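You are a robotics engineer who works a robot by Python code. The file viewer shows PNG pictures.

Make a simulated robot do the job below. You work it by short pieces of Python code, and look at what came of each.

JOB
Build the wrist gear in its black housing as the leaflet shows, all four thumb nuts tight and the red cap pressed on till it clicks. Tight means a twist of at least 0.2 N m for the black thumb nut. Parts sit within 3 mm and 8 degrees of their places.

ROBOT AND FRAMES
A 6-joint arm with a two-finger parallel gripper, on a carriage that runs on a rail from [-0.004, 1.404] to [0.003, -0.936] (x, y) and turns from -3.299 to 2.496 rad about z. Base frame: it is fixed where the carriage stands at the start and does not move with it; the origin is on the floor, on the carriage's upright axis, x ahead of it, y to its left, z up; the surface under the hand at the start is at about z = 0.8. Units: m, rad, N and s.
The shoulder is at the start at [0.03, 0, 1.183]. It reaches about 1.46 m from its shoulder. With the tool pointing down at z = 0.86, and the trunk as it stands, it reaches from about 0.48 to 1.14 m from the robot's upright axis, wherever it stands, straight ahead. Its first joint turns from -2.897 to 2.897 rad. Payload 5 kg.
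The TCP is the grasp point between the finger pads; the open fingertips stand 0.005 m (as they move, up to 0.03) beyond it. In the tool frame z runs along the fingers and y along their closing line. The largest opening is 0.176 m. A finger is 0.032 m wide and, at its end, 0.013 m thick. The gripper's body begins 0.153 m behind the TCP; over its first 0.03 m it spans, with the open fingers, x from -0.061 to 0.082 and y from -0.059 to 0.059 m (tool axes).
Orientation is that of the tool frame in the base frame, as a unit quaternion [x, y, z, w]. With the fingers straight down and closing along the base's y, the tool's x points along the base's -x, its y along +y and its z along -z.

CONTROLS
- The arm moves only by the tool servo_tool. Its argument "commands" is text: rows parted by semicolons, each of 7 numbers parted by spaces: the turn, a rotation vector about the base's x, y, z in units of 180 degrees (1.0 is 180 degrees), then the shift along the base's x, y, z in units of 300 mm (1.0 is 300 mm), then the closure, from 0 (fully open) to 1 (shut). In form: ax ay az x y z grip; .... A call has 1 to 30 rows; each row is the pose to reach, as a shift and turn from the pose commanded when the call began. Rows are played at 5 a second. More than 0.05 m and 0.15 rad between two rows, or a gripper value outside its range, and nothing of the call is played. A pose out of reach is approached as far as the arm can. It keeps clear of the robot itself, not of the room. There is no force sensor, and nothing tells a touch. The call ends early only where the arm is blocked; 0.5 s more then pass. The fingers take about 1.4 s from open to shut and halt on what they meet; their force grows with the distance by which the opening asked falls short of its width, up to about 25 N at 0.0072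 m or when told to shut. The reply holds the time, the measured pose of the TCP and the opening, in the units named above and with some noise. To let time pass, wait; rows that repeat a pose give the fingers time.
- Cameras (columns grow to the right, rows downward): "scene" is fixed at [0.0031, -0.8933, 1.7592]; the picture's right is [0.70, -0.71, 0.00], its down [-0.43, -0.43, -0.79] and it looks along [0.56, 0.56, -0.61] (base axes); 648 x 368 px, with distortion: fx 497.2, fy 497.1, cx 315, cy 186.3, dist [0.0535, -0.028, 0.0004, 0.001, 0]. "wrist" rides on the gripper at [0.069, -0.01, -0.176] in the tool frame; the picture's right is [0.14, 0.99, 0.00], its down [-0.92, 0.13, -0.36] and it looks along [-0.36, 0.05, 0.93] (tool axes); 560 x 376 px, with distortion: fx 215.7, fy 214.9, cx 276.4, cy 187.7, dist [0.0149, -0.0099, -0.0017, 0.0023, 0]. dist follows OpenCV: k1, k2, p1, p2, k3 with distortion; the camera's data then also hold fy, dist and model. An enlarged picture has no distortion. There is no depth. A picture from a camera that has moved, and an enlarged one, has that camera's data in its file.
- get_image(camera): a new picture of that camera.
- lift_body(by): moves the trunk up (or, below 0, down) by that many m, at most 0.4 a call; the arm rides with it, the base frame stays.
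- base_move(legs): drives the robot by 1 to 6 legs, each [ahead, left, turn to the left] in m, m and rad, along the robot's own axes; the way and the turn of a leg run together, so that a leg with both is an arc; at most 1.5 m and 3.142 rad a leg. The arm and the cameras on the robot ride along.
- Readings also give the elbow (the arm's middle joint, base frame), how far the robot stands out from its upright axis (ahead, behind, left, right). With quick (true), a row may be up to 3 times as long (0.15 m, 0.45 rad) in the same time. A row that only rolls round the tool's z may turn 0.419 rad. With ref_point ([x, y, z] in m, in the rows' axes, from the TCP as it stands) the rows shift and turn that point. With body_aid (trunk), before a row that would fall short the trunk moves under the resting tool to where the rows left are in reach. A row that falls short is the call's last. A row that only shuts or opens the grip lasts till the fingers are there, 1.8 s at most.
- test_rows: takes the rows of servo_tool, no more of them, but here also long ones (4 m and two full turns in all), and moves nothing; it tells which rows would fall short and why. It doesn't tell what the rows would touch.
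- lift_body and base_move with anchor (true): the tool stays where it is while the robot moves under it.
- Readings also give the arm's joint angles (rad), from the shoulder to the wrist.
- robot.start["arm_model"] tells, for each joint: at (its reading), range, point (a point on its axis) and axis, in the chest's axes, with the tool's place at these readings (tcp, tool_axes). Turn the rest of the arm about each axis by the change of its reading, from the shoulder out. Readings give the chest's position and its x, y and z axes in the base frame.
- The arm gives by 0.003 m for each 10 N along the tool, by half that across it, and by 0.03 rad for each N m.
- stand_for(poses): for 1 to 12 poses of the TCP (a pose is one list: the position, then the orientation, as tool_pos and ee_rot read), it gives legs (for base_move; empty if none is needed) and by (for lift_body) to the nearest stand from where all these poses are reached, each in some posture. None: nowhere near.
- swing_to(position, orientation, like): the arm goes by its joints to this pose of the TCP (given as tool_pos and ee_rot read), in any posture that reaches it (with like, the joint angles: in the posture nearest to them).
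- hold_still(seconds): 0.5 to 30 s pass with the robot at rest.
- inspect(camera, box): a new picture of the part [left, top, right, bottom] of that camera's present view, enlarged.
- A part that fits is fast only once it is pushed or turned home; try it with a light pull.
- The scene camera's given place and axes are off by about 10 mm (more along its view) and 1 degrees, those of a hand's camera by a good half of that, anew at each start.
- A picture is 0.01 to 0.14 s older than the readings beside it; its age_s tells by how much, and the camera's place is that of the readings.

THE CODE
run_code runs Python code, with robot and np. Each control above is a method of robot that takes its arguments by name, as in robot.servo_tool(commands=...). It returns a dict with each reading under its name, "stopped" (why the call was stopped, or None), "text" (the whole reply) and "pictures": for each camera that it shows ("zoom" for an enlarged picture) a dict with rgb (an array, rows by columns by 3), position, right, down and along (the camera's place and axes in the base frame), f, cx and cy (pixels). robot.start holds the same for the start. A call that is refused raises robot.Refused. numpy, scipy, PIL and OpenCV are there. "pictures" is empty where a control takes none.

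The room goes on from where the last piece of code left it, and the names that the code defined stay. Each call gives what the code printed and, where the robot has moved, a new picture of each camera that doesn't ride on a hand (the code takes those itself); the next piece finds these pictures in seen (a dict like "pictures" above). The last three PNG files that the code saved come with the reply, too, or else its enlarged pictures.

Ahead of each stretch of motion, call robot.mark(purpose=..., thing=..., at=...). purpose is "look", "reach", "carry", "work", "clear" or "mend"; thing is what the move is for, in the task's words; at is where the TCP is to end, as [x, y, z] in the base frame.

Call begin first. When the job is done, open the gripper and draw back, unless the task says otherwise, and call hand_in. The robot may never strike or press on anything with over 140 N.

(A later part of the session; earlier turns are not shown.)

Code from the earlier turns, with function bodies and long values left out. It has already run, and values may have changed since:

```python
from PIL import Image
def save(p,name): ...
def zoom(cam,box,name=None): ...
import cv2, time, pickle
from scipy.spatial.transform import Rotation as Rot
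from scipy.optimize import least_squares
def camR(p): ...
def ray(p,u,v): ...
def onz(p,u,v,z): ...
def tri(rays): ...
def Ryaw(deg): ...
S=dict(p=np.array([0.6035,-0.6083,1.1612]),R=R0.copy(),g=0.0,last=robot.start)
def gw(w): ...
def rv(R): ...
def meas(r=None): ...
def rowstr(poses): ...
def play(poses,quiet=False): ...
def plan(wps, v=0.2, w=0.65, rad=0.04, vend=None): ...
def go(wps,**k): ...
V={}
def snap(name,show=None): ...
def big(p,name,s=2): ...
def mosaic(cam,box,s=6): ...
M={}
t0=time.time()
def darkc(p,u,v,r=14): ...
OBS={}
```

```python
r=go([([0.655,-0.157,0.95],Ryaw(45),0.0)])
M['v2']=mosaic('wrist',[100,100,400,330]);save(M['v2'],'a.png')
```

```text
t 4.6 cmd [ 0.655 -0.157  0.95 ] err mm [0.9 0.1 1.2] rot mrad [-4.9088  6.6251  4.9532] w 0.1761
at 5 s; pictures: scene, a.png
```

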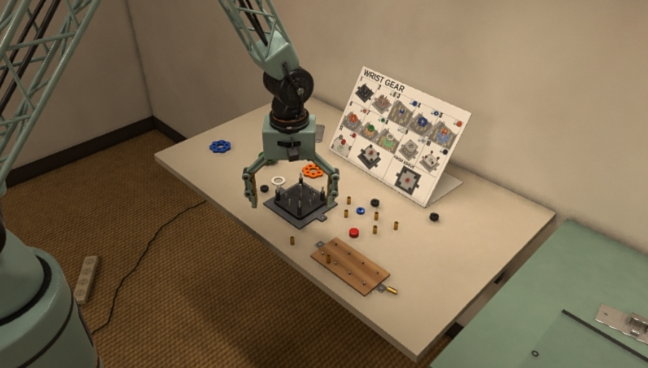

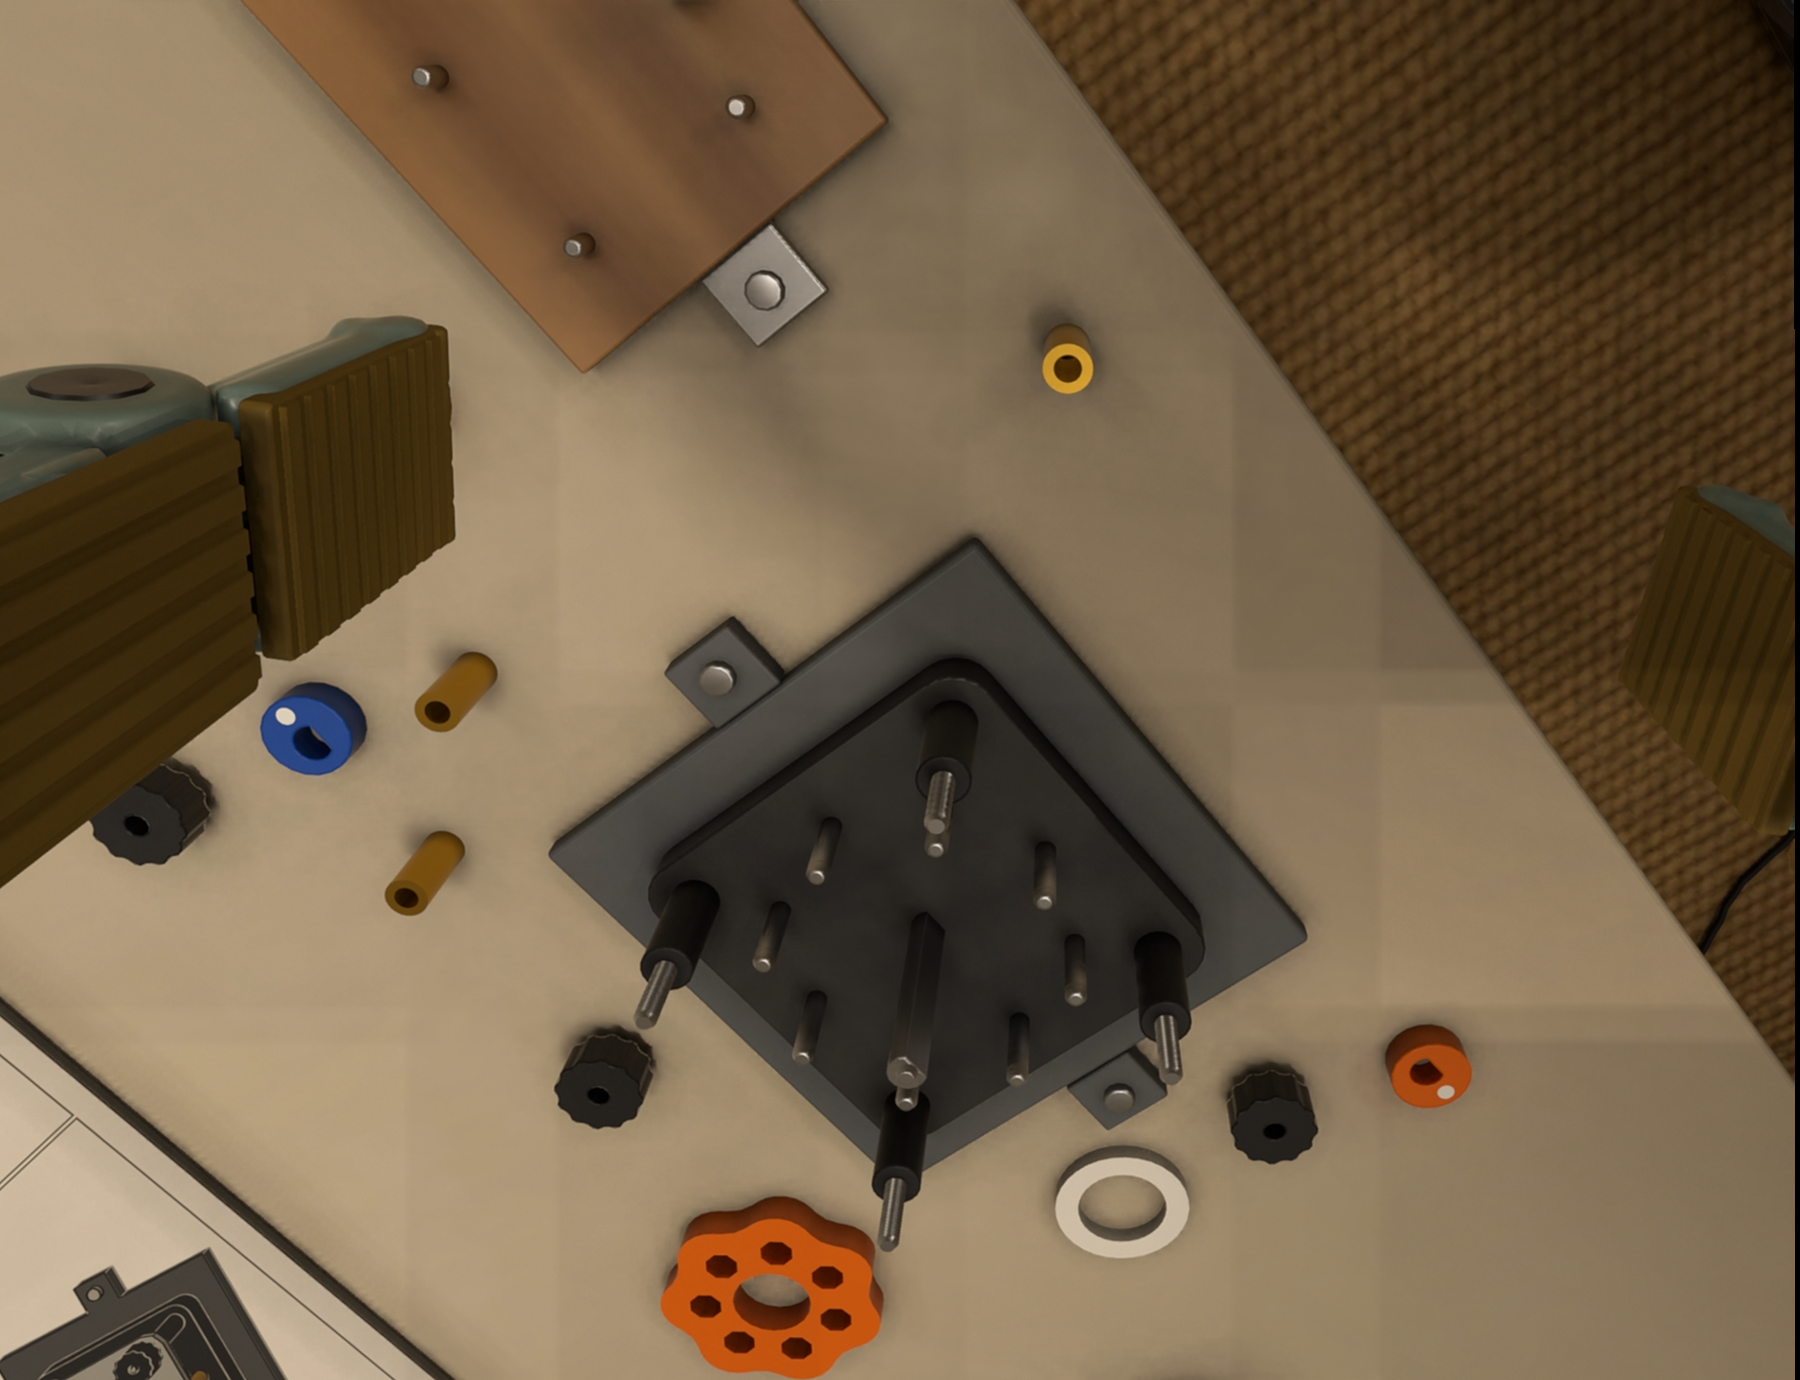

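```python
def add(v,d,r=None):
    OBS.setdefault(v,{})
    for k,uv in d.items(): OBS[v][k]=darkc(M[v],*uv,r=r)[0] if r else np.array(uv,float)
add('v2',dict(s8=(1067,369),s2=(437,712),s1=(406,897),nA=(137,825),nD=(598,1095),nC=(1274,1131)),r=19)
add('v2',dict(bdot=(285,716),odot=(1445,1092)),r=14)
add('v2',dict(oh0=(776,1253),oh1=(827,1277),oh2=(836,1319),oh3=(797,1348),oh4=(739,1342),oh5=(705,1306),oh6=(721,1266)),r=21)
add('v1',dict(bdot=(614,848)),r=10)
add('sc1',dict(bdot=(764,366),odot=(71,252)),r=8)
add('v2',dict(g1=(421,76),g2=(736,107),g3=(573,247),bR=(764,291),wc=(584,373),wd=(887,120)))
add('v1',dict(g1=(535,433),g2=(722,351),g3=(664,482),bR=(784,444),wc=(698,551),wd=(810,303)))
add('sc1',dict(g1=(686,610),g2=(526,615),g3=(607,556),bR=(511,563),wc=(607,520),wd=(452,631)))
def crops(items,name='a.png',r=40,s=4,cols=6):
    # items: (label,picture,u,v)
    T=[]
    for lab,p,u,v in items:
        Mx=np.array([[s,0,(r-u)*s],[0,s,(r-v)*s]],float)
        c=cv2.warpAffine(p['rgb'],Mx,(2*r*s,2*r*s),flags=cv2.INTER_CUBIC)
        c=(255*(c/255.)**0.7).astype(np.uint8)
        for a in (-1,1):
            cv2.line(c,(r*s+a*6,r*s),(r*s+a*18,r*s),(0,255,255),1);cv2.line(c,(r*s,r*s+a*6),(r*s,r*s+a*18),(0,255,255),1)
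        cv2.putText(c,lab,(3,14),0,0.5,(255,255,0),1);T.append(c)
    while len(T)%cols: T.append(T[0]*0)
    Image.fromarray(np.vstack([np.hstack(T[i:i+cols]) for i in range(0,len(T),cols)])).save(name)
add('v2',dict(p225=(935,848),p270=(816,877),p315=(763,965),p0=(802,1056),p45=(906,1103),p90=(1017,1079),p135=(1076,998),p180=(1044,902),t225=(936,825),t315=(644,1022),t45=(888,1244),t135=(1172,1078)))
add('v1',dict(p225=(1078,741),p270=(1008,795),p315=(1000,868),p0=(1057,917),p45=(1143,917),p90=(1213,868),p135=(1225,795),p180=(1170,741),t225=(1079,727),t315=(952,935),t45=(1184,1015),t135=(1325,817)))
add('sc1',dict(p270=(451,299),p315=(477,261),p0=(453,225),p90=(333,225),p135=(305,261),p180=(328,299),t225=(386,309),t315=(526,222),t45=(393,142),t135=(254,222)))
ks=[k for k in OBS['v2'] if k[0] in 'pt']
crops([(k,M['v2'],*OBS['v2'][k]) for k in ks]+[(k,M['v1'],*OBS['v1'][k]) for k in ks]+[(k,M['sc1'],*OBS['sc1'][k]) for k in ks if k in OBS['sc1']],r=20,s=6)
```

```text
at 5 s; pictures: a.png
```

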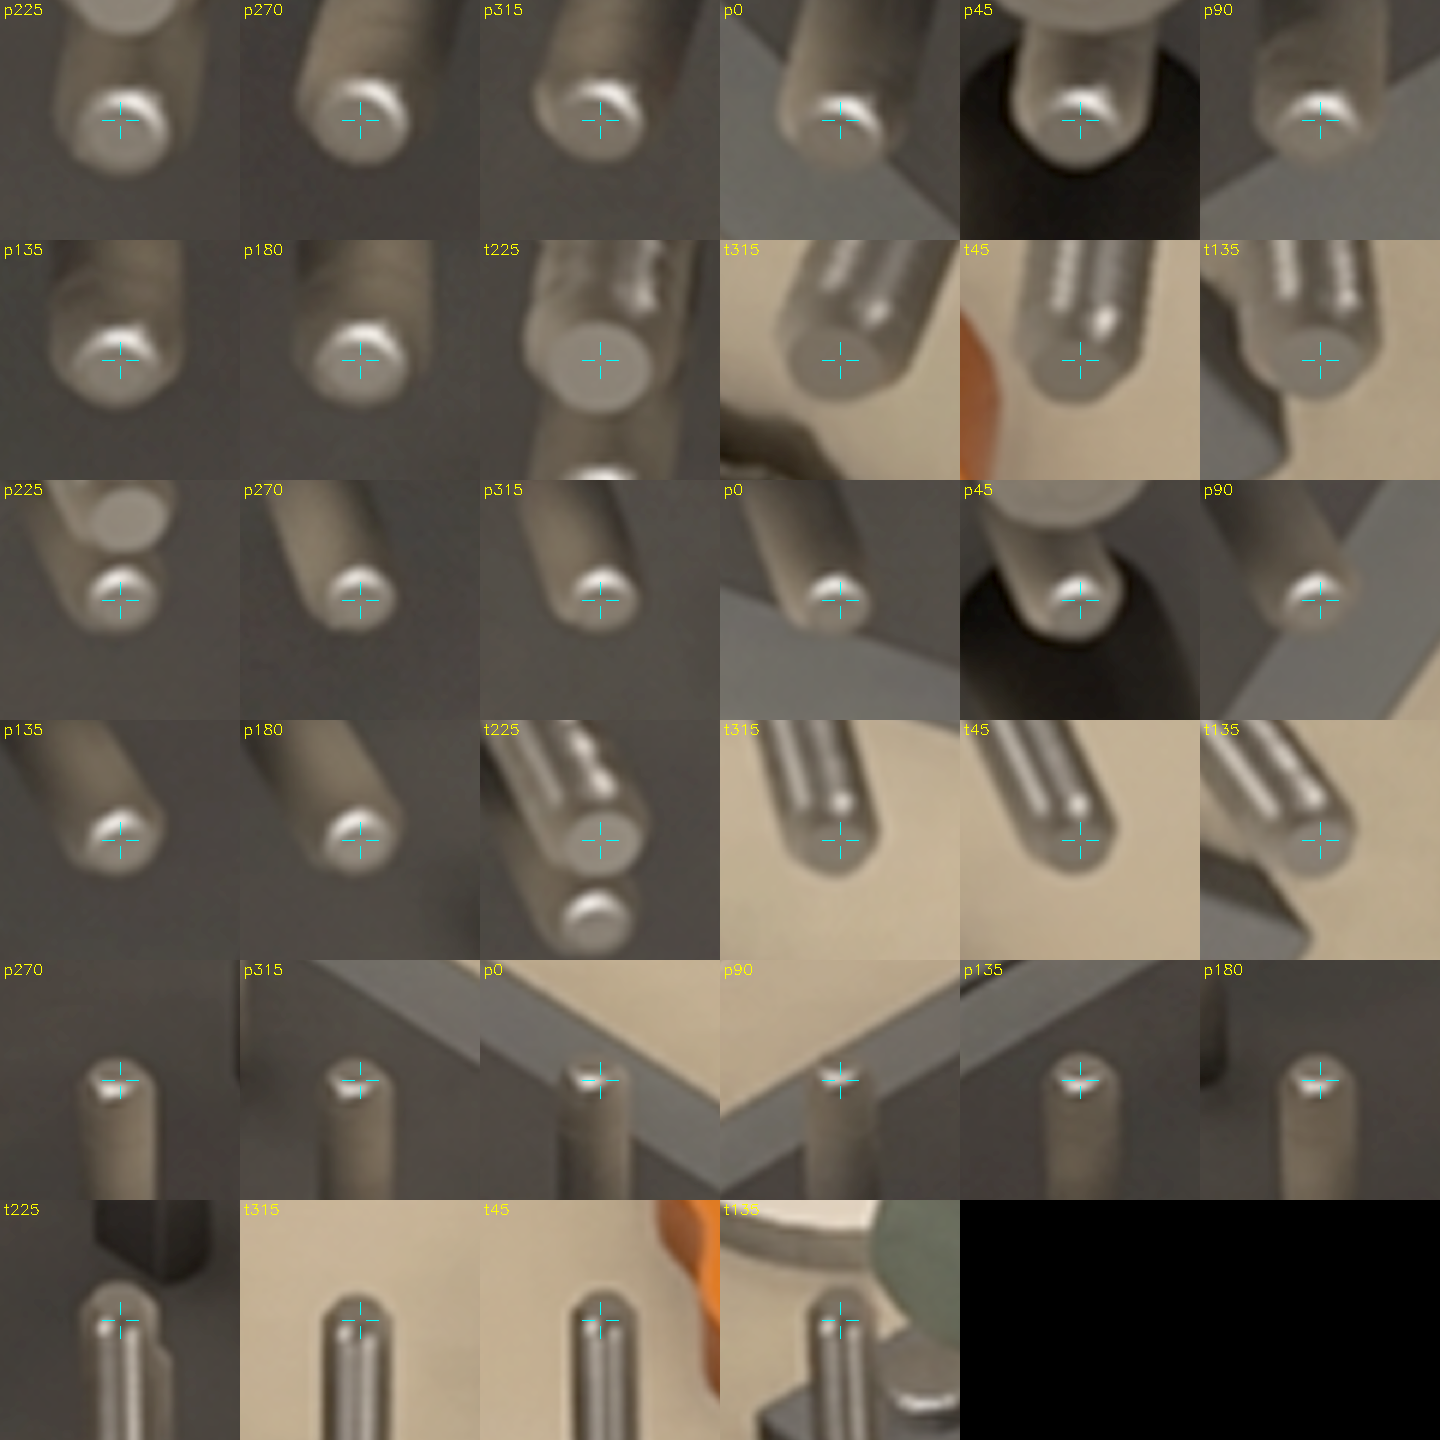

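```python
for k,d in dict(p225=(0,1.6),p270=(0.3,0.5),p315=(0,0),p0=(0,1),p45=(0,1),p90=(0,0.7),p135=(-0.5,1),p180=(0,0.7),t225=(0,1),t315=(-1,0.7),t45=(-0.6,1),t135=(-0.6,0.5)).items(): OBS['v2'][k]+=d
for k,d in dict(p0=(-0.5,0.7),p45=(-0.2,1),p90=(-0.7,0.2),t225=(0.5,0.8),t315=(-0.5,1.2),t45=(-0.4,1),t135=(-0.7,1.2)).items(): OBS['v1'][k]+=d
for k,d in dict(p270=(-0.3,-0.6),p315=(-0.5,-0.7),p0=(-0.8,-1),p90=(0.2,-1),p135=(0,-1.3),p180=(-0.2,-1),t225=(0,-3),t315=(-0.6,-1.3),t45=(0.8,-2),t135=(0.4,-2)).items(): OBS['sc1'][k]+=d
def orth(A):
    U,_,Vt=np.linalg.svd(A);return U@Vt
cs=[(m['tR'].T@(np.array(m['position'])-m['tp']),m['tR'].T@camR(m)) for m in (M['v1'],M['v2'])]+[(V['v0']['tR'].T@(V['v0']['full']['position']-V['v0']['tp']),V['v0']['tR'].T@camR(V['v0']['full']))]
for c in cs: print(c[0],c[1].ravel())
C0=np.mean([c[0] for c in cs],0);RC0=orth(np.mean([c[1] for c in cs],0))
def toolread(m):
    Rt=orth(camR(m))@RC0.T; return np.array(m['position'])-Rt@C0,Rt
def ex(v): return Rot.from_rotvec(v).as_matrix()
CAL=dict(w=np.zeros(6),s=np.zeros(6));DP={};PT={}
def toolpose(m,d=None):
    p,Rt=toolread(m)
    if d is None: d=m.get('d',np.zeros(6))
    return p+d[:3],ex(d[3:])@Rt
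def campose(m,cal=None,d=None):
    cal=cal or CAL
    if m['cam']=='scene': return np.array(m['position'])+cal['s'][:3],ex(cal['s'][3:])@orth(camR(m))
    p,Rt=toolpose(m,d); return p+Rt@(C0+cal['w'][:3]),Rt@ex(cal['w'][3:])@RC0
def proj(m,X,cp=None):
    o,R=cp or campose(m);x=(np.asarray(X)-o)@R; return np.stack([m['f']*x[...,0]/x[...,2]+m['cx'],m['f']*x[...,1]/x[...,2]+m['cy']],-1)
def cray(m,u,v):
    o,R=campose(m);d=R@np.array([(u-m['cx'])/m['f'],(v-m['cy'])/m['f'],1]);return o,d/np.linalg.norm(d)
def cz(m,u,v,z):
    o,d=cray(m,u,v);return o+d*(z-o[2])/d[2]
GROUPS=[['s1','s2','s3','s4','s5','s8'],['nA','nB','nC','nD'],['bdot','odot'],['g1','g2','g3'],['wc','wd']]
def housing(h):
    out={}
    for a in range(0,360,45):
        t=np.radians(a)+h[2];out['p%d'%a]=np.array([h[0]+h[3]*np.cos(t),h[1]+h[3]*np.sin(t),h[4]])
        if a%90: out['t%d'%a]=np.array([h[0]+h[5]*np.cos(t),h[1]+h[5]*np.sin(t),h[6]])
    return out
H=np.array([0.8,-0.03,0,0.035,0.85,0.068,0.87])
def BA(sp=0.0005,sr=0.0015,verbose=True):
    global H
    views=list(OBS);wv=[v for v in views if M[v]['cam']=='wrist']
    hk=housing(H)
    names=sorted({k for v in views for k in OBS[v] if k not in hk and sum(k in OBS[u] for u in views)>1})
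    for k in names:
        if k not in PT: PT[k]=tri([cray(M[v],*OBS[v][k]) for v in views if k in OBS[v]])[0]
    x0=np.r_[CAL['w'],CAL['s'],H,np.concatenate([M[v].get('d',np.zeros(6)) for v in wv]),np.concatenate([PT[k] for k in names])]
    def un(x):
        n=19+6*len(wv);P=dict(zip(names,x[n:].reshape(-1,3)));P.update(housing(x[12:19]))
        return dict(w=x[:6],s=x[6:12]),dict(zip(wv,x[19:n].reshape(-1,6))),P
    def res(x,rep=False):
        cal,dp,P=un(x);o=[cal['w'][:3]/0.005,cal['w'][3:]/0.009,cal['s'][:3]/0.012,cal['s'][3:]/0.017]
        for v in wv: o+=[dp[v][:3]/sp,dp[v][3:]/sr]
        for v in views:
            ks=[k for k in OBS[v] if k in P];e=proj(M[v],np.array([P[k] for k in ks]),campose(M[v],cal,dp.get(v)))-np.array([OBS[v][k] for k in ks])
            o.append(e.ravel()/0.7)
            if rep: print(v,'rms %.2f'%np.sqrt((e**2).mean()),{k:e[i].round(1).tolist() for i,k in enumerate(ks) if np.abs(e[i]).max()>1.8},dp[v]*1e3 if v in dp else '')
        for g in GROUPS:
            z=np.array([P[k][2] for k in g if k in P]);o.append((z-z.mean())/0.0001)
        return np.concatenate(o)
    s=least_squares(res,x0,loss='soft_l1',f_scale=2.5,x_scale=1e-3)
    cal,dp,P=un(s.x);CAL.update(cal);PT.update(P);H=s.x[12:19].copy()
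    for v in wv: M[v]['d']=dp[v].copy()
    res(s.x,True);sd=np.sqrt(np.diag(np.linalg.inv(s.jac.T@s.jac)))
    print('w',CAL['w']*1e3,'+-',sd[:6]*1e3);print('s',CAL['s']*1e3,'+-',sd[6:12]*1e3);print('H',H,sd[12:19]*1e3)
    if verbose:
        for k in names: print(k,PT[k])
BA()
```

```text
[ 0.0694 -0.009  -0.1763] [ 0.1364 -0.924  -0.3574  0.9906  0.1273  0.0491  0.0002 -0.3607  0.9327]
[ 0.071  -0.0105 -0.1756] [ 0.136  -0.9234 -0.359   0.9908  0.1262  0.0506 -0.0015 -0.3625  0.932 ]
[ 0.0699 -0.0098 -0.1754] [ 0.1384 -0.9237 -0.357   0.9904  0.1288  0.051  -0.001  -0.3606  0.9326]
v1 rms 0.30 {} [ 0.088  -0.0838  0.1544  0.455   0.224   0.1112]
sc1 rms 0.35 {} 
v2 rms 0.29 {} [-0.1037  0.0731 -0.1482 -0.4977 -0.409  -0.3399]
w [-4.5867  2.0172 -0.496   3.9483  3.3073  8.5298] +- [1.9972 2.0556 4.6695 1.6564 1.9654 7.3502]
s [ 9.417   6.2498 -3.5111 -4.6111  1.2493  9.3711] +- [6.0825 5.9927 5.9735 1.7773 1.7585 7.336 ]
H [ 0.7885 -0.0448  0.0014  0.0419  0.8474  0.0658  0.8724] [3.1485 3.1604 7.4322 0.2964 5.41   0.4655 5.324 ]
bR [ 0.7089 -0.2072  0.809 ]
bdot [ 0.8905 -0.2002  0.8133]
g1 [ 0.7345 -0.2902  0.8199]
g2 [ 0.6828 -0.2423  0.8199]
g3 [ 0.7345 -0.2423  0.8199]
nA [ 0.9442 -0.2026  0.8202]
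nB [ 1.0158 -0.3619  0.8202]
nC [0.7544 0.0807 0.8202]
nD [ 0.9098 -0.0556  0.8202]
odot [0.7065 0.1065 0.8133]
s1 [ 0.8952 -0.1423  0.828 ]
s2 [ 0.8452 -0.1773  0.828 ]
s3 [ 0.8992 -0.2451  0.828 ]
s4 [ 0.8516 -0.2793  0.828 ]
s5 [ 0.9064 -0.3099  0.828 ]
s6 [ 0.6741 -0.2715  0.8356]
s8 [ 0.6587 -0.1501  0.828 ]
wc [ 0.7585 -0.2193  0.8102]
wd [ 0.6588 -0.2198  0.8102]
at 5 s; pictures: none, as the robot has not moved
```

```python
def tray(m,u,v):
    o=C0+CAL['w'][:3];R=ex(CAL['w'][3:])@RC0;d=R@np.array([(u-m['cx'])/m['f'],(v-m['cy'])/m['f'],1]);return o,d/np.linalg.norm(d)
def tplane(m,u,v,ax,val):
    o,d=tray(m,u,v);return o+d*(val-o[ax])/d[ax]
def tproj(m,X):
    return proj(m,X,(C0+CAL['w'][:3],ex(CAL['w'][3:])@RC0))
F=[(447,329),(455,539),(1681,488),(1622,681)]
for (u,v),y in zip(F,[-.088,-.088,.088,.088]): print(tplane(M['v2'],u,v,1,y))
crops([('f',M['v2'],u,v) for u,v in F],r=40,s=4,cols=4)
M['sc2']=mosaic('scene',[235,140,345,255]);big(M['sc2'],'b.png')
```

```text
[ 0.0158 -0.088   0.0023]
[-0.016  -0.088   0.0022]
[ 0.0163  0.088  -0.0011]
[-0.0146  0.088  -0.0018]
at 5 s; pictures: a.png, b.png
```

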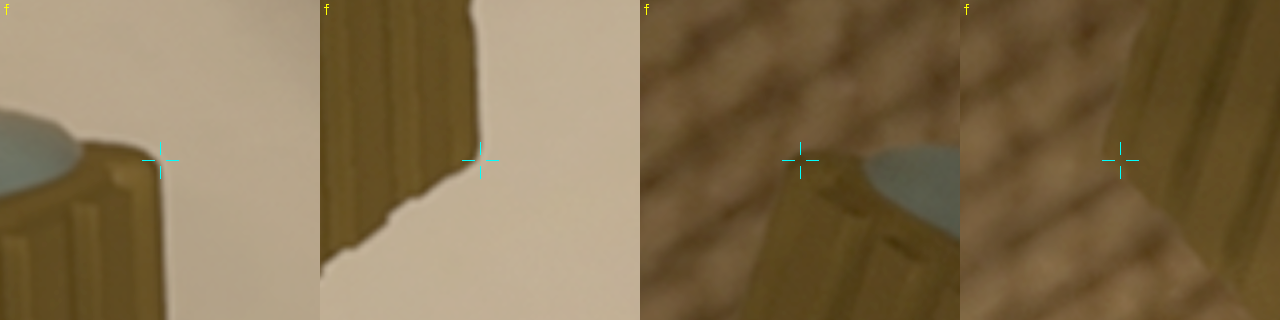

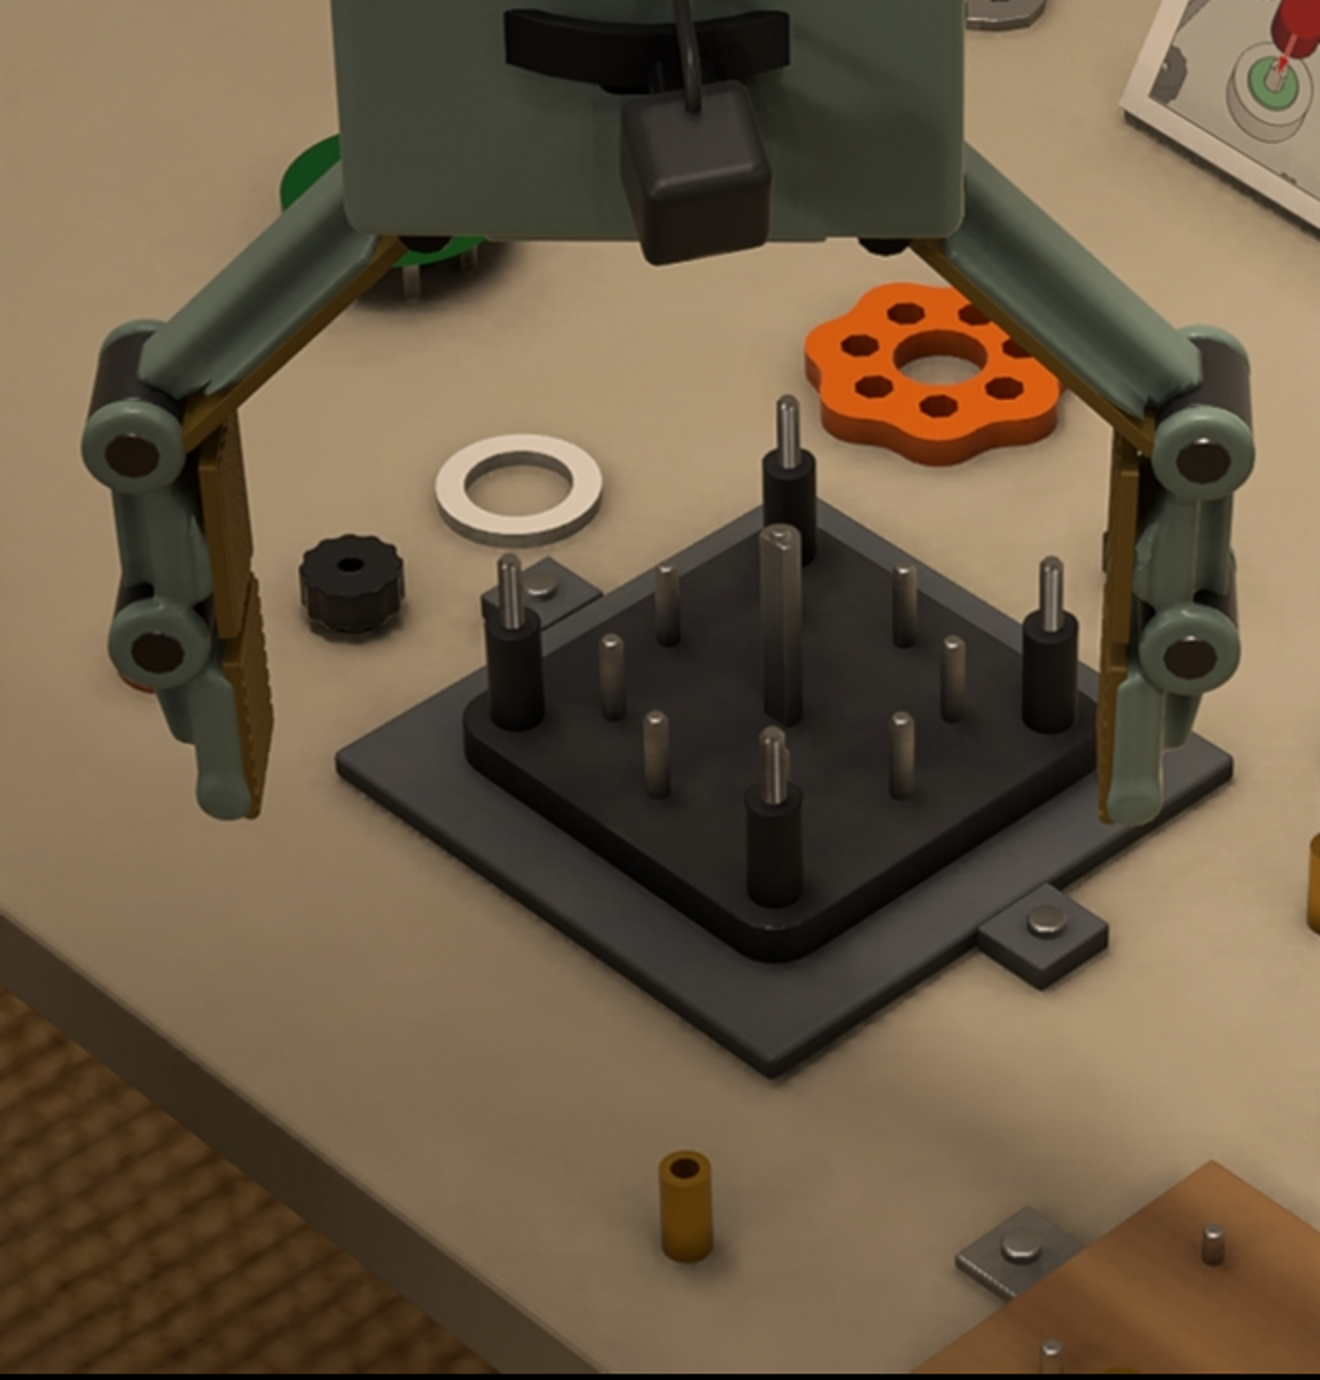

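```python
M['v2b']=mosaic('wrist',[85,140,180,202]);M['v2c']=mosaic('wrist',[385,170,480,232])
a=np.hstack([M['v2b']['rgb'],M['v2c']['rgb']]);Image.fromarray(a).save('a.png')
def blob(p,u,v,r,thr=None):
    # brownish dark disc on a green-grey knuckle
    im=p['rgb'].astype(float);u0,v0=int(u),int(v);c=im[v0-r:v0+r+1,u0-r:u0+r+1]
    m=((c[...,0]-c[...,1])>3).astype(np.uint8);m=cv2.morphologyEx(m,cv2.MORPH_OPEN,np.ones((3,3)));n,lab=cv2.connectedComponents(m);m=lab==lab[r,r]
    yy,xx=np.mgrid[-r:r+1,-r:r+1];return np.array([u0+xx[m].mean(),v0+yy[m].mean()])
TO={'sc2':dict(K1p=(78.5,325),K1m=(595,328.5),K2p=(65.5,226.5),K2m=(601.5,230.5)),'sc1':dict(K1p=(240,120),K1m=(748,300),K2m=(758,187))}
for v in TO:
    for k in TO[v]: TO[v][k]=blob(M[v],*TO[v][k],17)
print(TO)
crops([(k,M[v],*TO[v][k]) for v in TO for k in TO[v]],'b.png',r=30,s=4,cols=4)
```

```text
{'sc2': {'K1p': array([ 78.3446, 325.8135]), 'K1m': array([594.978 , 328.6015]), 'K2p': array([ 65.6441, 227.4122]), 'K2m': array([601.5093, 230.1968])}, 'sc1': {'K1p': array([240.1822, 123.6431]), 'K1m': array([746.9919, 301.3125]), 'K2m': array([757.9311, 186.9205])}}
at 5 s; pictures: a.png, b.png
```

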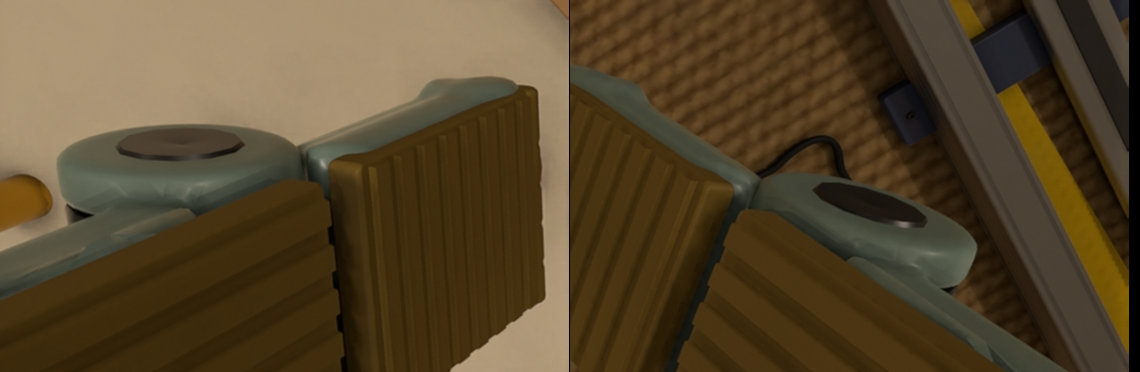

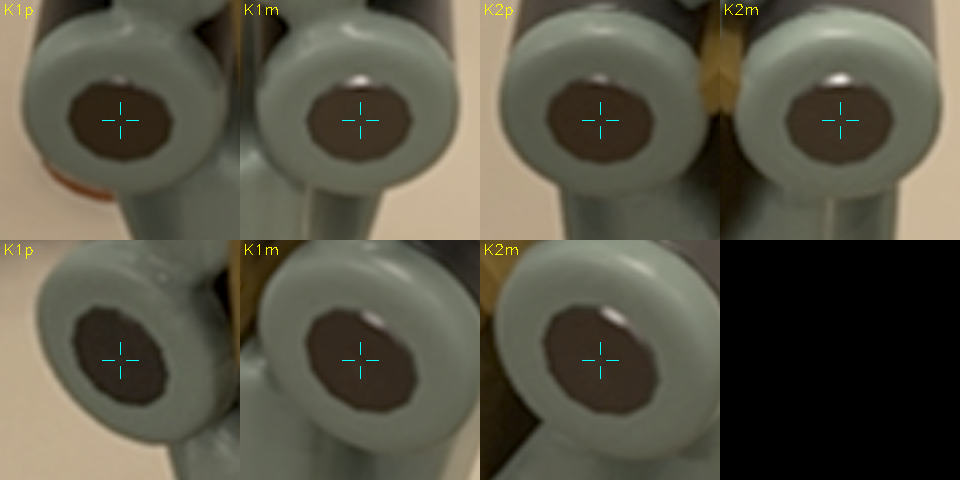

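```python
TO['sc1']['K1p']=np.array([240.3,122.6]);TO['sc1']['K1m']=np.array([747.2,301.2])
TW=[('K1m',M['v2b'],(180,143.5),1.5),('K1p',M['v2c'],(300.5,205),1.5),('Fpm',M['v2'],F[0],3),('Fmm',M['v2'],F[1],3),('Fpp',M['v2'],F[2],3),('Fmp',M['v2'],F[3],3)]
PAIR={'sc1':'v1','sc2':'v2'}
TK=np.array([0.017,0.105,-0.04,0.017,0.105,-0.09,0.0155,0.088,0.002])
def tk(t): return dict(K1p=t[:3],K1m=t[:3]*[1,-1,1],K2p=t[3:6],K2m=t[3:6]*[1,-1,1],Fpp=t[6:9],Fpm=t[6:9]*[1,-1,1],Fmp=t[6:9]*[-1,1,1],Fmm=t[6:9]*[-1,-1,1])
def BA(sp=0.0005,sr=0.0015,verbose=False):
    global H,TK
    views=list(OBS);wv=[v for v in views if M[v]['cam']=='wrist']
    hk=housing(H)
    names=sorted({k for v in views for k in OBS[v] if k not in hk and sum(k in OBS[u] for u in views)>1})
    for k in names:
        if k not in PT: PT[k]=tri([cray(M[v],*OBS[v][k]) for v in views if k in OBS[v]])[0]
    x0=np.r_[CAL['w'],CAL['s'],H,TK,np.concatenate([M[v].get('d',np.zeros(6)) for v in wv]),np.concatenate([PT[k] for k in names])]
    def un(x):
        n=28+6*len(wv);P=dict(zip(names,x[n:].reshape(-1,3)));P.update(housing(x[12:19]))
        return dict(w=x[:6],s=x[6:12]),dict(zip(wv,x[28:n].reshape(-1,6))),P
    def res(x,rep=False):
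        cal,dp,P=un(x);o=[cal['w'][:3]/0.005,cal['w'][3:]/0.009,cal['s'][:3]/0.012,cal['s'][3:]/0.017]
        T=tk(x[19:28]);o.append([(x[26]-0.088)/0.0005,(x[27]-0.0025)/0.0015])
        for k,m,uv,sg in TW:
            e=proj(m,T[k],(C0+cal['w'][:3],ex(cal['w'][3:])@RC0))-uv;o.append(e/sg)
            if rep and verbose: print(k,e)
        for v in TO:
            p,R=toolpose(M[PAIR[v]],dp[PAIR[v]])
            for k in TO[v]:
                e=proj(M[v],p+R@T[k],campose(M[v],cal))-TO[v][k];o.append(e/0.7)
                if rep and verbose: print(v,k,e)
        for v in wv: o+=[dp[v][:3]/sp,dp[v][3:]/sr]
        for v in views:
            ks=[k for k in OBS[v] if k in P];e=proj(M[v],np.array([P[k] for k in ks]),campose(M[v],cal,dp.get(v)))-np.array([OBS[v][k] for k in ks])
            o.append(e.ravel()/0.7)
            if rep: print(v,'rms %.2f'%np.sqrt((e**2).mean()),{k:e[i].round(1).tolist() for i,k in enumerate(ks) if np.abs(e[i]).max()>1.8},(dp[v]*1e3).round(2) if v in dp else '')
        for g in GROUPS:
            z=np.array([P[k][2] for k in g if k in P]);o.append((z-z.mean())/0.0001)
        return np.concatenate(o)
    s=least_squares(res,x0,loss='soft_l1',f_scale=2.5,x_scale=1e-3)
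    cal,dp,P=un(s.x);CAL.update(cal);PT.update(P);H=s.x[12:19].copy();TK=s.x[19:28].copy()
    for v in wv: M[v]['d']=dp[v].copy()
    res(s.x,True);sd=np.sqrt(np.diag(np.linalg.inv(s.jac.T@s.jac)))
    print('w',(CAL['w']*1e3).round(2),'+-',(sd[:6]*1e3).round(2));print('s',(CAL['s']*1e3).round(2),'+-',(sd[6:12]*1e3).round(2));print('H',H,(sd[12:19]*1e3).round(2));print('TK',TK)
    if verbose:
        for k in names: print(k,PT[k])
BA(verbose=True)
for v in ('v1','v2'): 
    m=M[v];p,R=toolpose(m);print((p-m['cp'])*1e3,(p-m['tp'])*1e3,rv(R@m['cR'].T)*1e3,rv(R@m['tR'].T)*1e3)
```

```text
K1m [0.0936 0.4719]
K1p [ 0.3898 -0.198 ]
Fpm [-1.2177 -0.0135]
Fmm [-1.3446 -0.3567]
Fpp [0.2531 0.0503]
Fmp [-2.8479 -0.5264]
sc2 K1p [-0.0188 -0.0564]
sc2 K1m [-0.1441  0.1092]
sc2 K2p [-0.085  -0.0131]
sc2 K2m [-0.0769  0.2624]
sc1 K1p [0.0165 0.0457]
sc1 K1m [-0.0291  0.1097]
sc1 K2m [ 0.0578 -0.201 ]
v1 rms 0.30 {} [ 0.21 -0.09  0.24  0.74 -0.15 -0.02]
sc1 rms 0.35 {} 
v2 rms 0.30 {} [-0.23  0.08 -0.23 -0.62  0.01 -0.4 ]
w [-5.08  1.15  1.71  4.11  3.3   5.73] +- [0.53 0.35 1.71 1.34 1.78 1.1 ]
s [ 9.45  2.18 -4.12 -4.66  0.76 11.92] +- [3.04 3.41 3.39 1.22 1.39 1.51]
H [ 0.7895 -0.044   0.0041  0.042   0.8439  0.066   0.869 ] [1.16 1.18 1.68 0.21 2.5  0.34 2.41]
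TK [ 0.0169  0.1059 -0.0412  0.017   0.1072 -0.0912  0.0157  0.0879  0.0023]
bR [ 0.7101 -0.2072  0.8055]
bdot [ 0.8923 -0.1997  0.8099]
g1 [ 0.736  -0.2904  0.8165]
g2 [ 0.6839 -0.2425  0.8165]
g3 [ 0.7358 -0.2424  0.8165]
nA [ 0.9461 -0.2019  0.8168]
nB [ 1.0185 -0.3616  0.8168]
nC [0.7549 0.0818 0.8168]
nD [ 0.9112 -0.0546  0.8168]
odot [0.7067 0.1075 0.8099]
s1 [ 0.8968 -0.1415  0.8246]
s2 [ 0.8467 -0.1768  0.8246]
s3 [ 0.9011 -0.2447  0.8246]
s4 [ 0.8535 -0.2792  0.8246]
s5 [ 0.9085 -0.3097  0.8246]
s6 [ 0.6753 -0.2719  0.8321]
s8 [ 0.6595 -0.1501  0.8246]
wc [ 0.7599 -0.2193  0.8067]
wd [ 0.6598 -0.22    0.8067]
[ 1.3974 -0.3048 -0.3225] [0.6974 0.5952 0.6775] [-8.2883 -0.9886 -1.7613] [-0.3603  0.053  -0.574 ]
[ 0.6955 -0.7742  0.9324] [-0.2045 -0.8742 -0.2676] [-4.0832  6.3811  3.5563] [ 0.8216 -0.2454 -1.3991]
at 5 s; pictures: none, as the robot has not moved
```

```python
r=go([([0.6595,-0.1501,0.868],Ryaw(45),gw(0.032))],v=0.12)
M['v3']=mosaic('wrist',[150,100,400,340]);save(M['v3'],'a.png')
M['sc3']=mosaic('scene',[240,195,348,256]);big(M['sc3'],'b.png')
```

```text
t 6.7 cmd [ 0.6595 -0.1501  0.868 ] err mm [0.1 2.4 0. ] rot mrad [ 4.4598 -0.317   0.4926] w 0.0314
at 7 s; pictures: scene, a.png, b.png
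```

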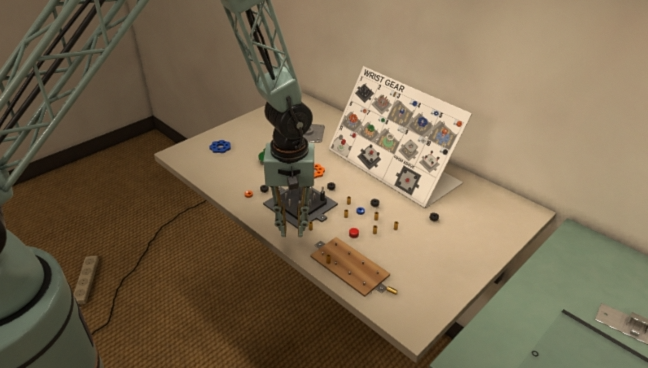

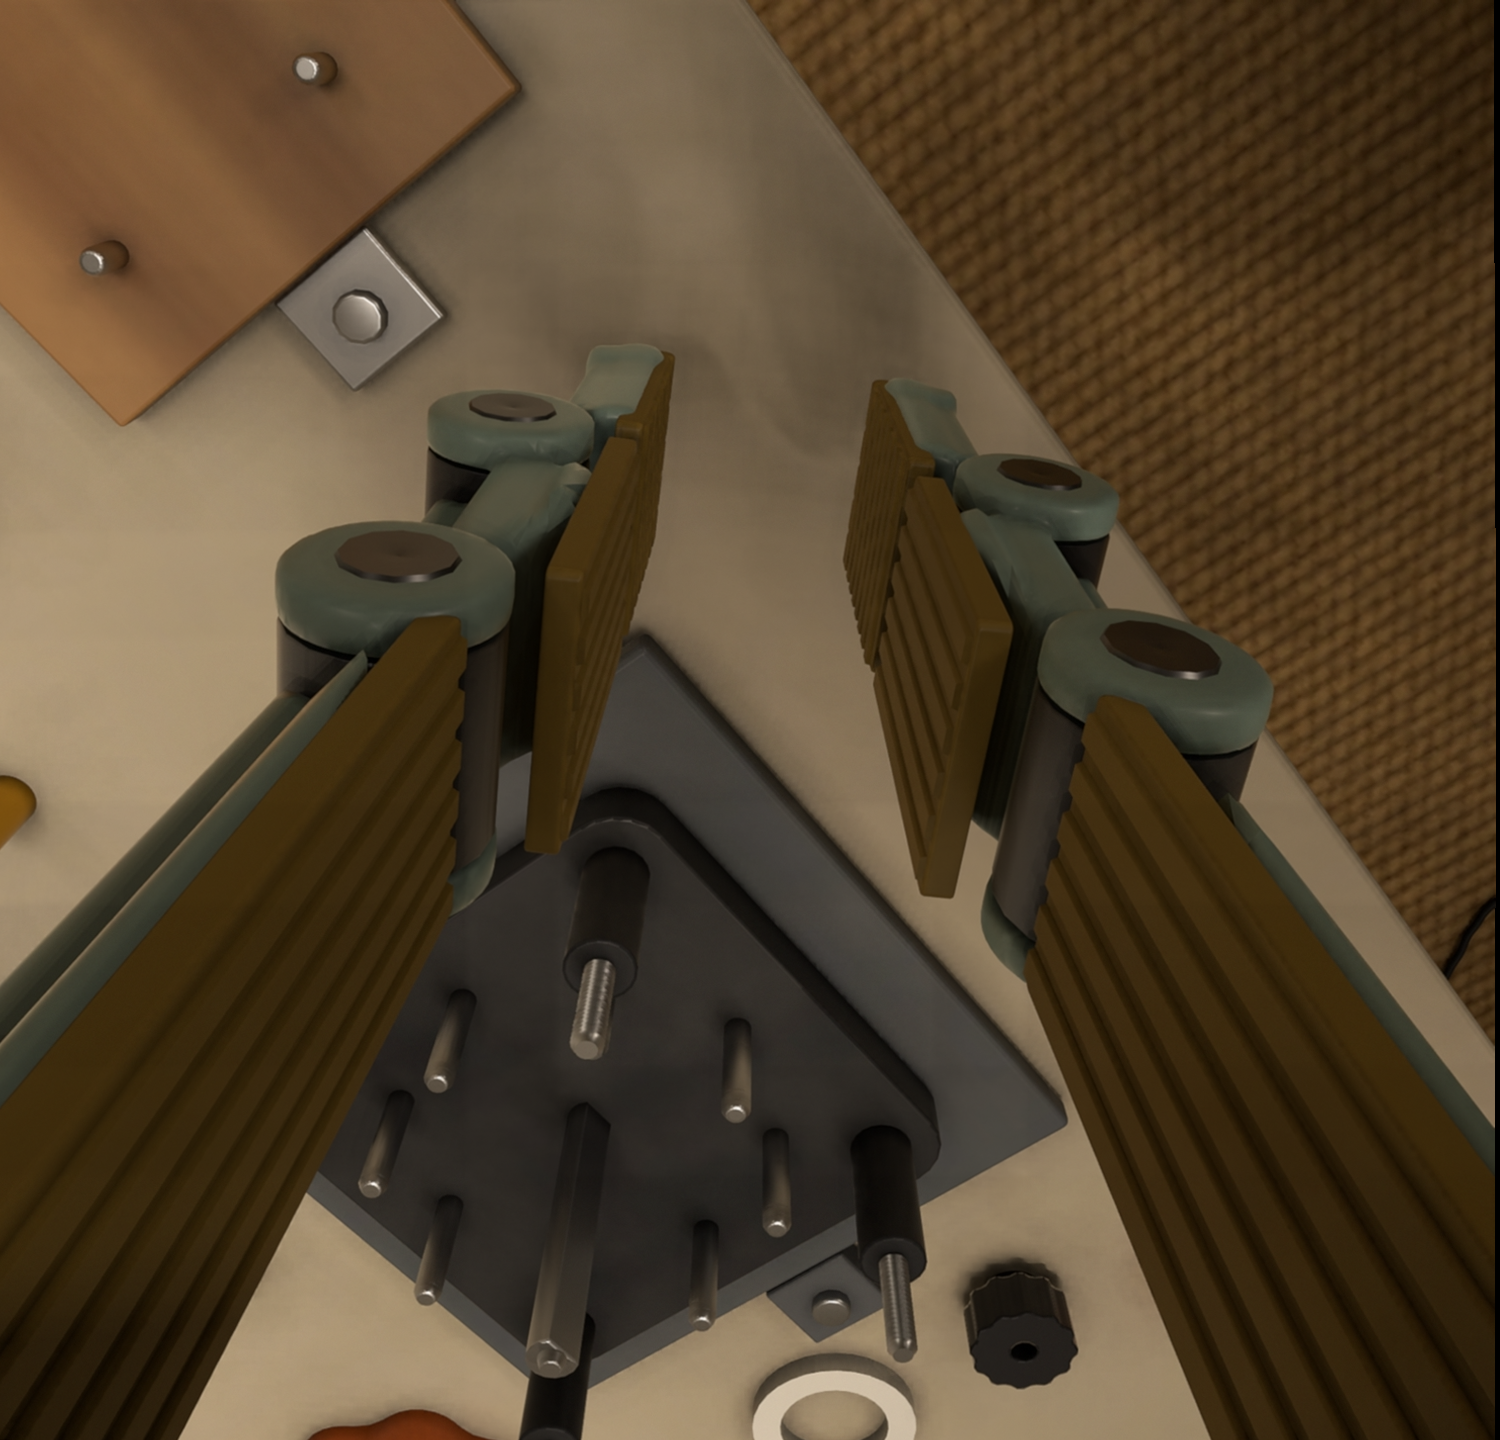

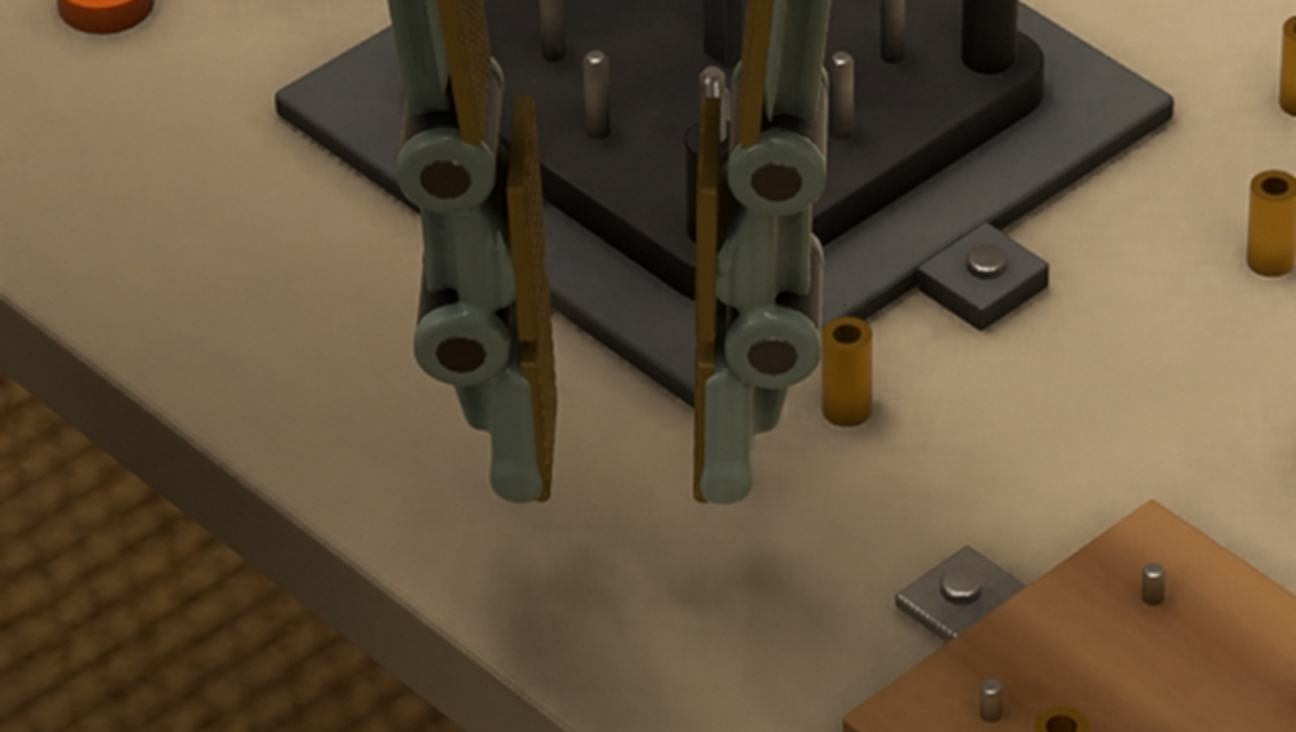

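```python
uv=darkc(M['sc3'],423.5,166.5,r=9)[0];print(uv,cz(M['sc3'],*uv,PT['s8'][2]))
add('v3',dict(nC=(1023,1351)),r=22)
add('v3',dict(g2=(308,68),g3=(92,262),bR=(359,316),wc=(122,426),wd=(522,88),p270=(436,1085),p315=(371,1191),p0=(426,1298),p90=(702,1323),p135=(776,1228),p180=(735,1114),t225=(586,1049),t135=(903,1355)))
BA()
m=M['v3']
for (u,v),y in zip([(675,356),(874,382),(844,560)],[-.0157,.0157,.0157]): print(tplane(m,u,v,1,y))
for uv in [(512,406),(1040,473),(398,556),(1162,648)]: print(tplane(m,*uv,0,0.017))
p,R=toolpose(m);print('err',(p-m['cp'])*1e3,(p-m['tp'])*1e3,rv(R@m['cR'].T)*1e3)
for uv in [(230.5,177),(386,178),(223,89.5),(388,91)]:
    o,d=cray(M['sc3'],*uv);o=R.T@(o-p);d=R.T@d;print(o+d*(0.017-o[0])/d[0])
M['sc3b']=mosaic('scene',[200,115,450,300],s=4);save(M['sc3b'],'a.png')
```

```text
[422.82 166.78] [ 0.7359 -0.1428  0.8246]
v1 rms 0.37 {} [ 0.36 -0.07  0.23  0.17 -0.43 -0.17]
sc1 rms 0.39 {} 
v2 rms 0.36 {} [-0.1  -0.02 -0.08 -1.05 -0.51 -0.55]
v3 rms 0.60 {} [-0.27  0.08 -0.14  1.19  1.55  0.12]
w [-5.09  1.    1.77  3.42  3.2   5.43] +- [0.5  0.3  1.71 1.14 1.5  1.04]
s [10.21  2.97 -4.93 -4.7   0.51 12.  ] +- [2.42 2.63 2.84 1.09 1.25 1.36]
H [ 0.7893 -0.0444  0.0051  0.0419  0.8446  0.066   0.8696] [0.84 0.83 1.47 0.15 2.06 0.24 2.01]
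TK [ 0.017   0.1058 -0.0413  0.0169  0.1071 -0.0912  0.0157  0.0879  0.0023]
[ 0.0173 -0.0157  0.0195]
[0.0159 0.0157 0.0249]
[-0.0147  0.0157  0.0248]
[ 0.017  -0.0341 -0.0162]
[ 0.017   0.0338 -0.016 ]
[ 0.017  -0.0353 -0.0665]
[ 0.017   0.035  -0.0662]
err [1.2238 0.1912 0.9732] [ 1.1238 -2.2088  0.9732] [ 4.6979 -0.5559  2.6203]
[ 0.017   0.034  -0.0166]
[ 0.017  -0.0334 -0.0167]
[ 0.017   0.0353 -0.0665]
[ 0.017  -0.0346 -0.0664]
at 7 s; pictures: a.png
```

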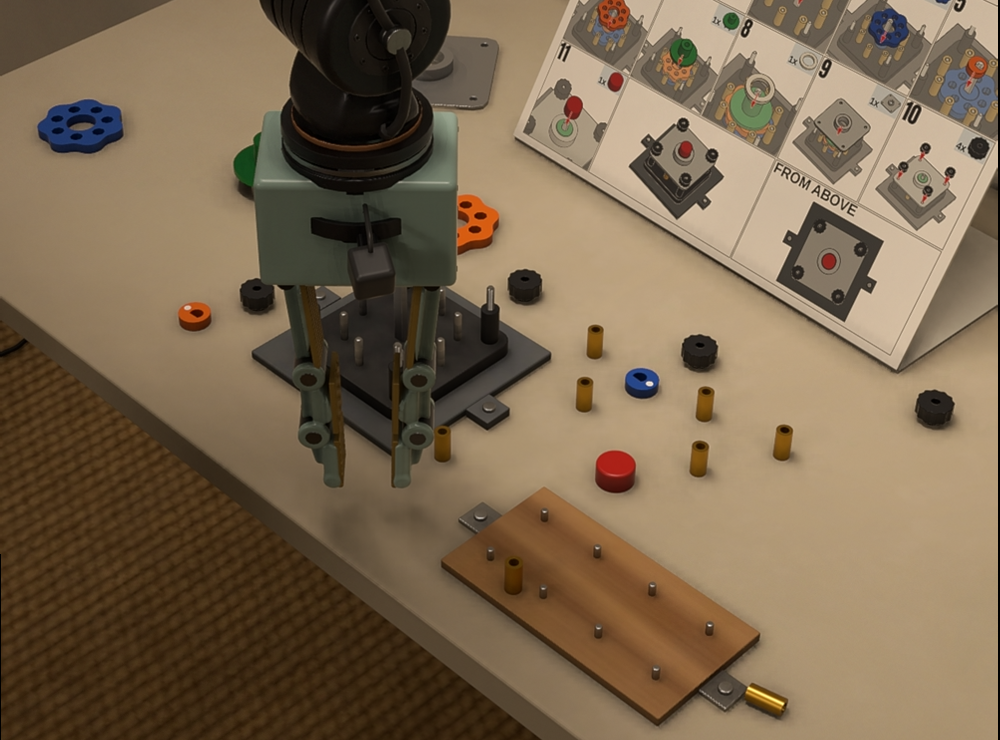

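```python
def circ(c,r,n=48):
    t=np.linspace(0,2*np.pi,n+1);return np.array(c)+r*np.stack([np.cos(t),np.sin(t),0*t],1)
def overlay(m,curves,box=None,s=2,name='a.png',gam=0.7,ret=False):
    l,t,r_,b=box or (0,0,m['rgb'].shape[1],m['rgb'].shape[0])
    c=cv2.warpAffine(m['rgb'],np.array([[s,0,-l*s],[0,s,-t*s]],float),(int((r_-l)*s),int((b-t)*s)),flags=cv2.INTER_CUBIC);c=(255*(c/255.)**gam).astype(np.uint8)
    for cu in curves:
        q=(proj(m,cu)-[l,t])*s
        for a in q: 
            if np.all(np.abs(a)<1e4): cv2.circle(c,(int(round(a[0]*16)),int(round(a[1]*16))),12,(0,255,255),-1,cv2.LINE_AA,4)
    if ret: return c
    Image.fromarray(c).save(name)
def at(k,z): return np.r_[PT[k][:2],z]
cur=[]
for a in range(0,360,45):
    cur+=[circ(at('p%d'%a,0.8165),0.0025,12),circ(PT['p%d'%a],0.0018,12)]
    if a%90: cur+=[circ(at('t%d'%a,0.8165),0.0065,20),circ(at('t%d'%a,0.8505),0.0065,20)]
cur+=[circ([H[0],H[1],0.8165],0.0045,16),circ([H[0],H[1],0.881],0.0045,16)]
overlay(M['v3'],cur,(320,780,1000,1440),2,'a.png')
overlay(M['sc2'],cur+[circ([0.6595,-0.1501,0.8246],0.006,20),circ([0.6595,-0.1501,0.797],0.006,20),circ([0.6595,-0.1501,0.8246],0.0033,12)],(200,180,600,660),3,'b.png')
```

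```text
at 7 s; pictures: a.png, b.png
```

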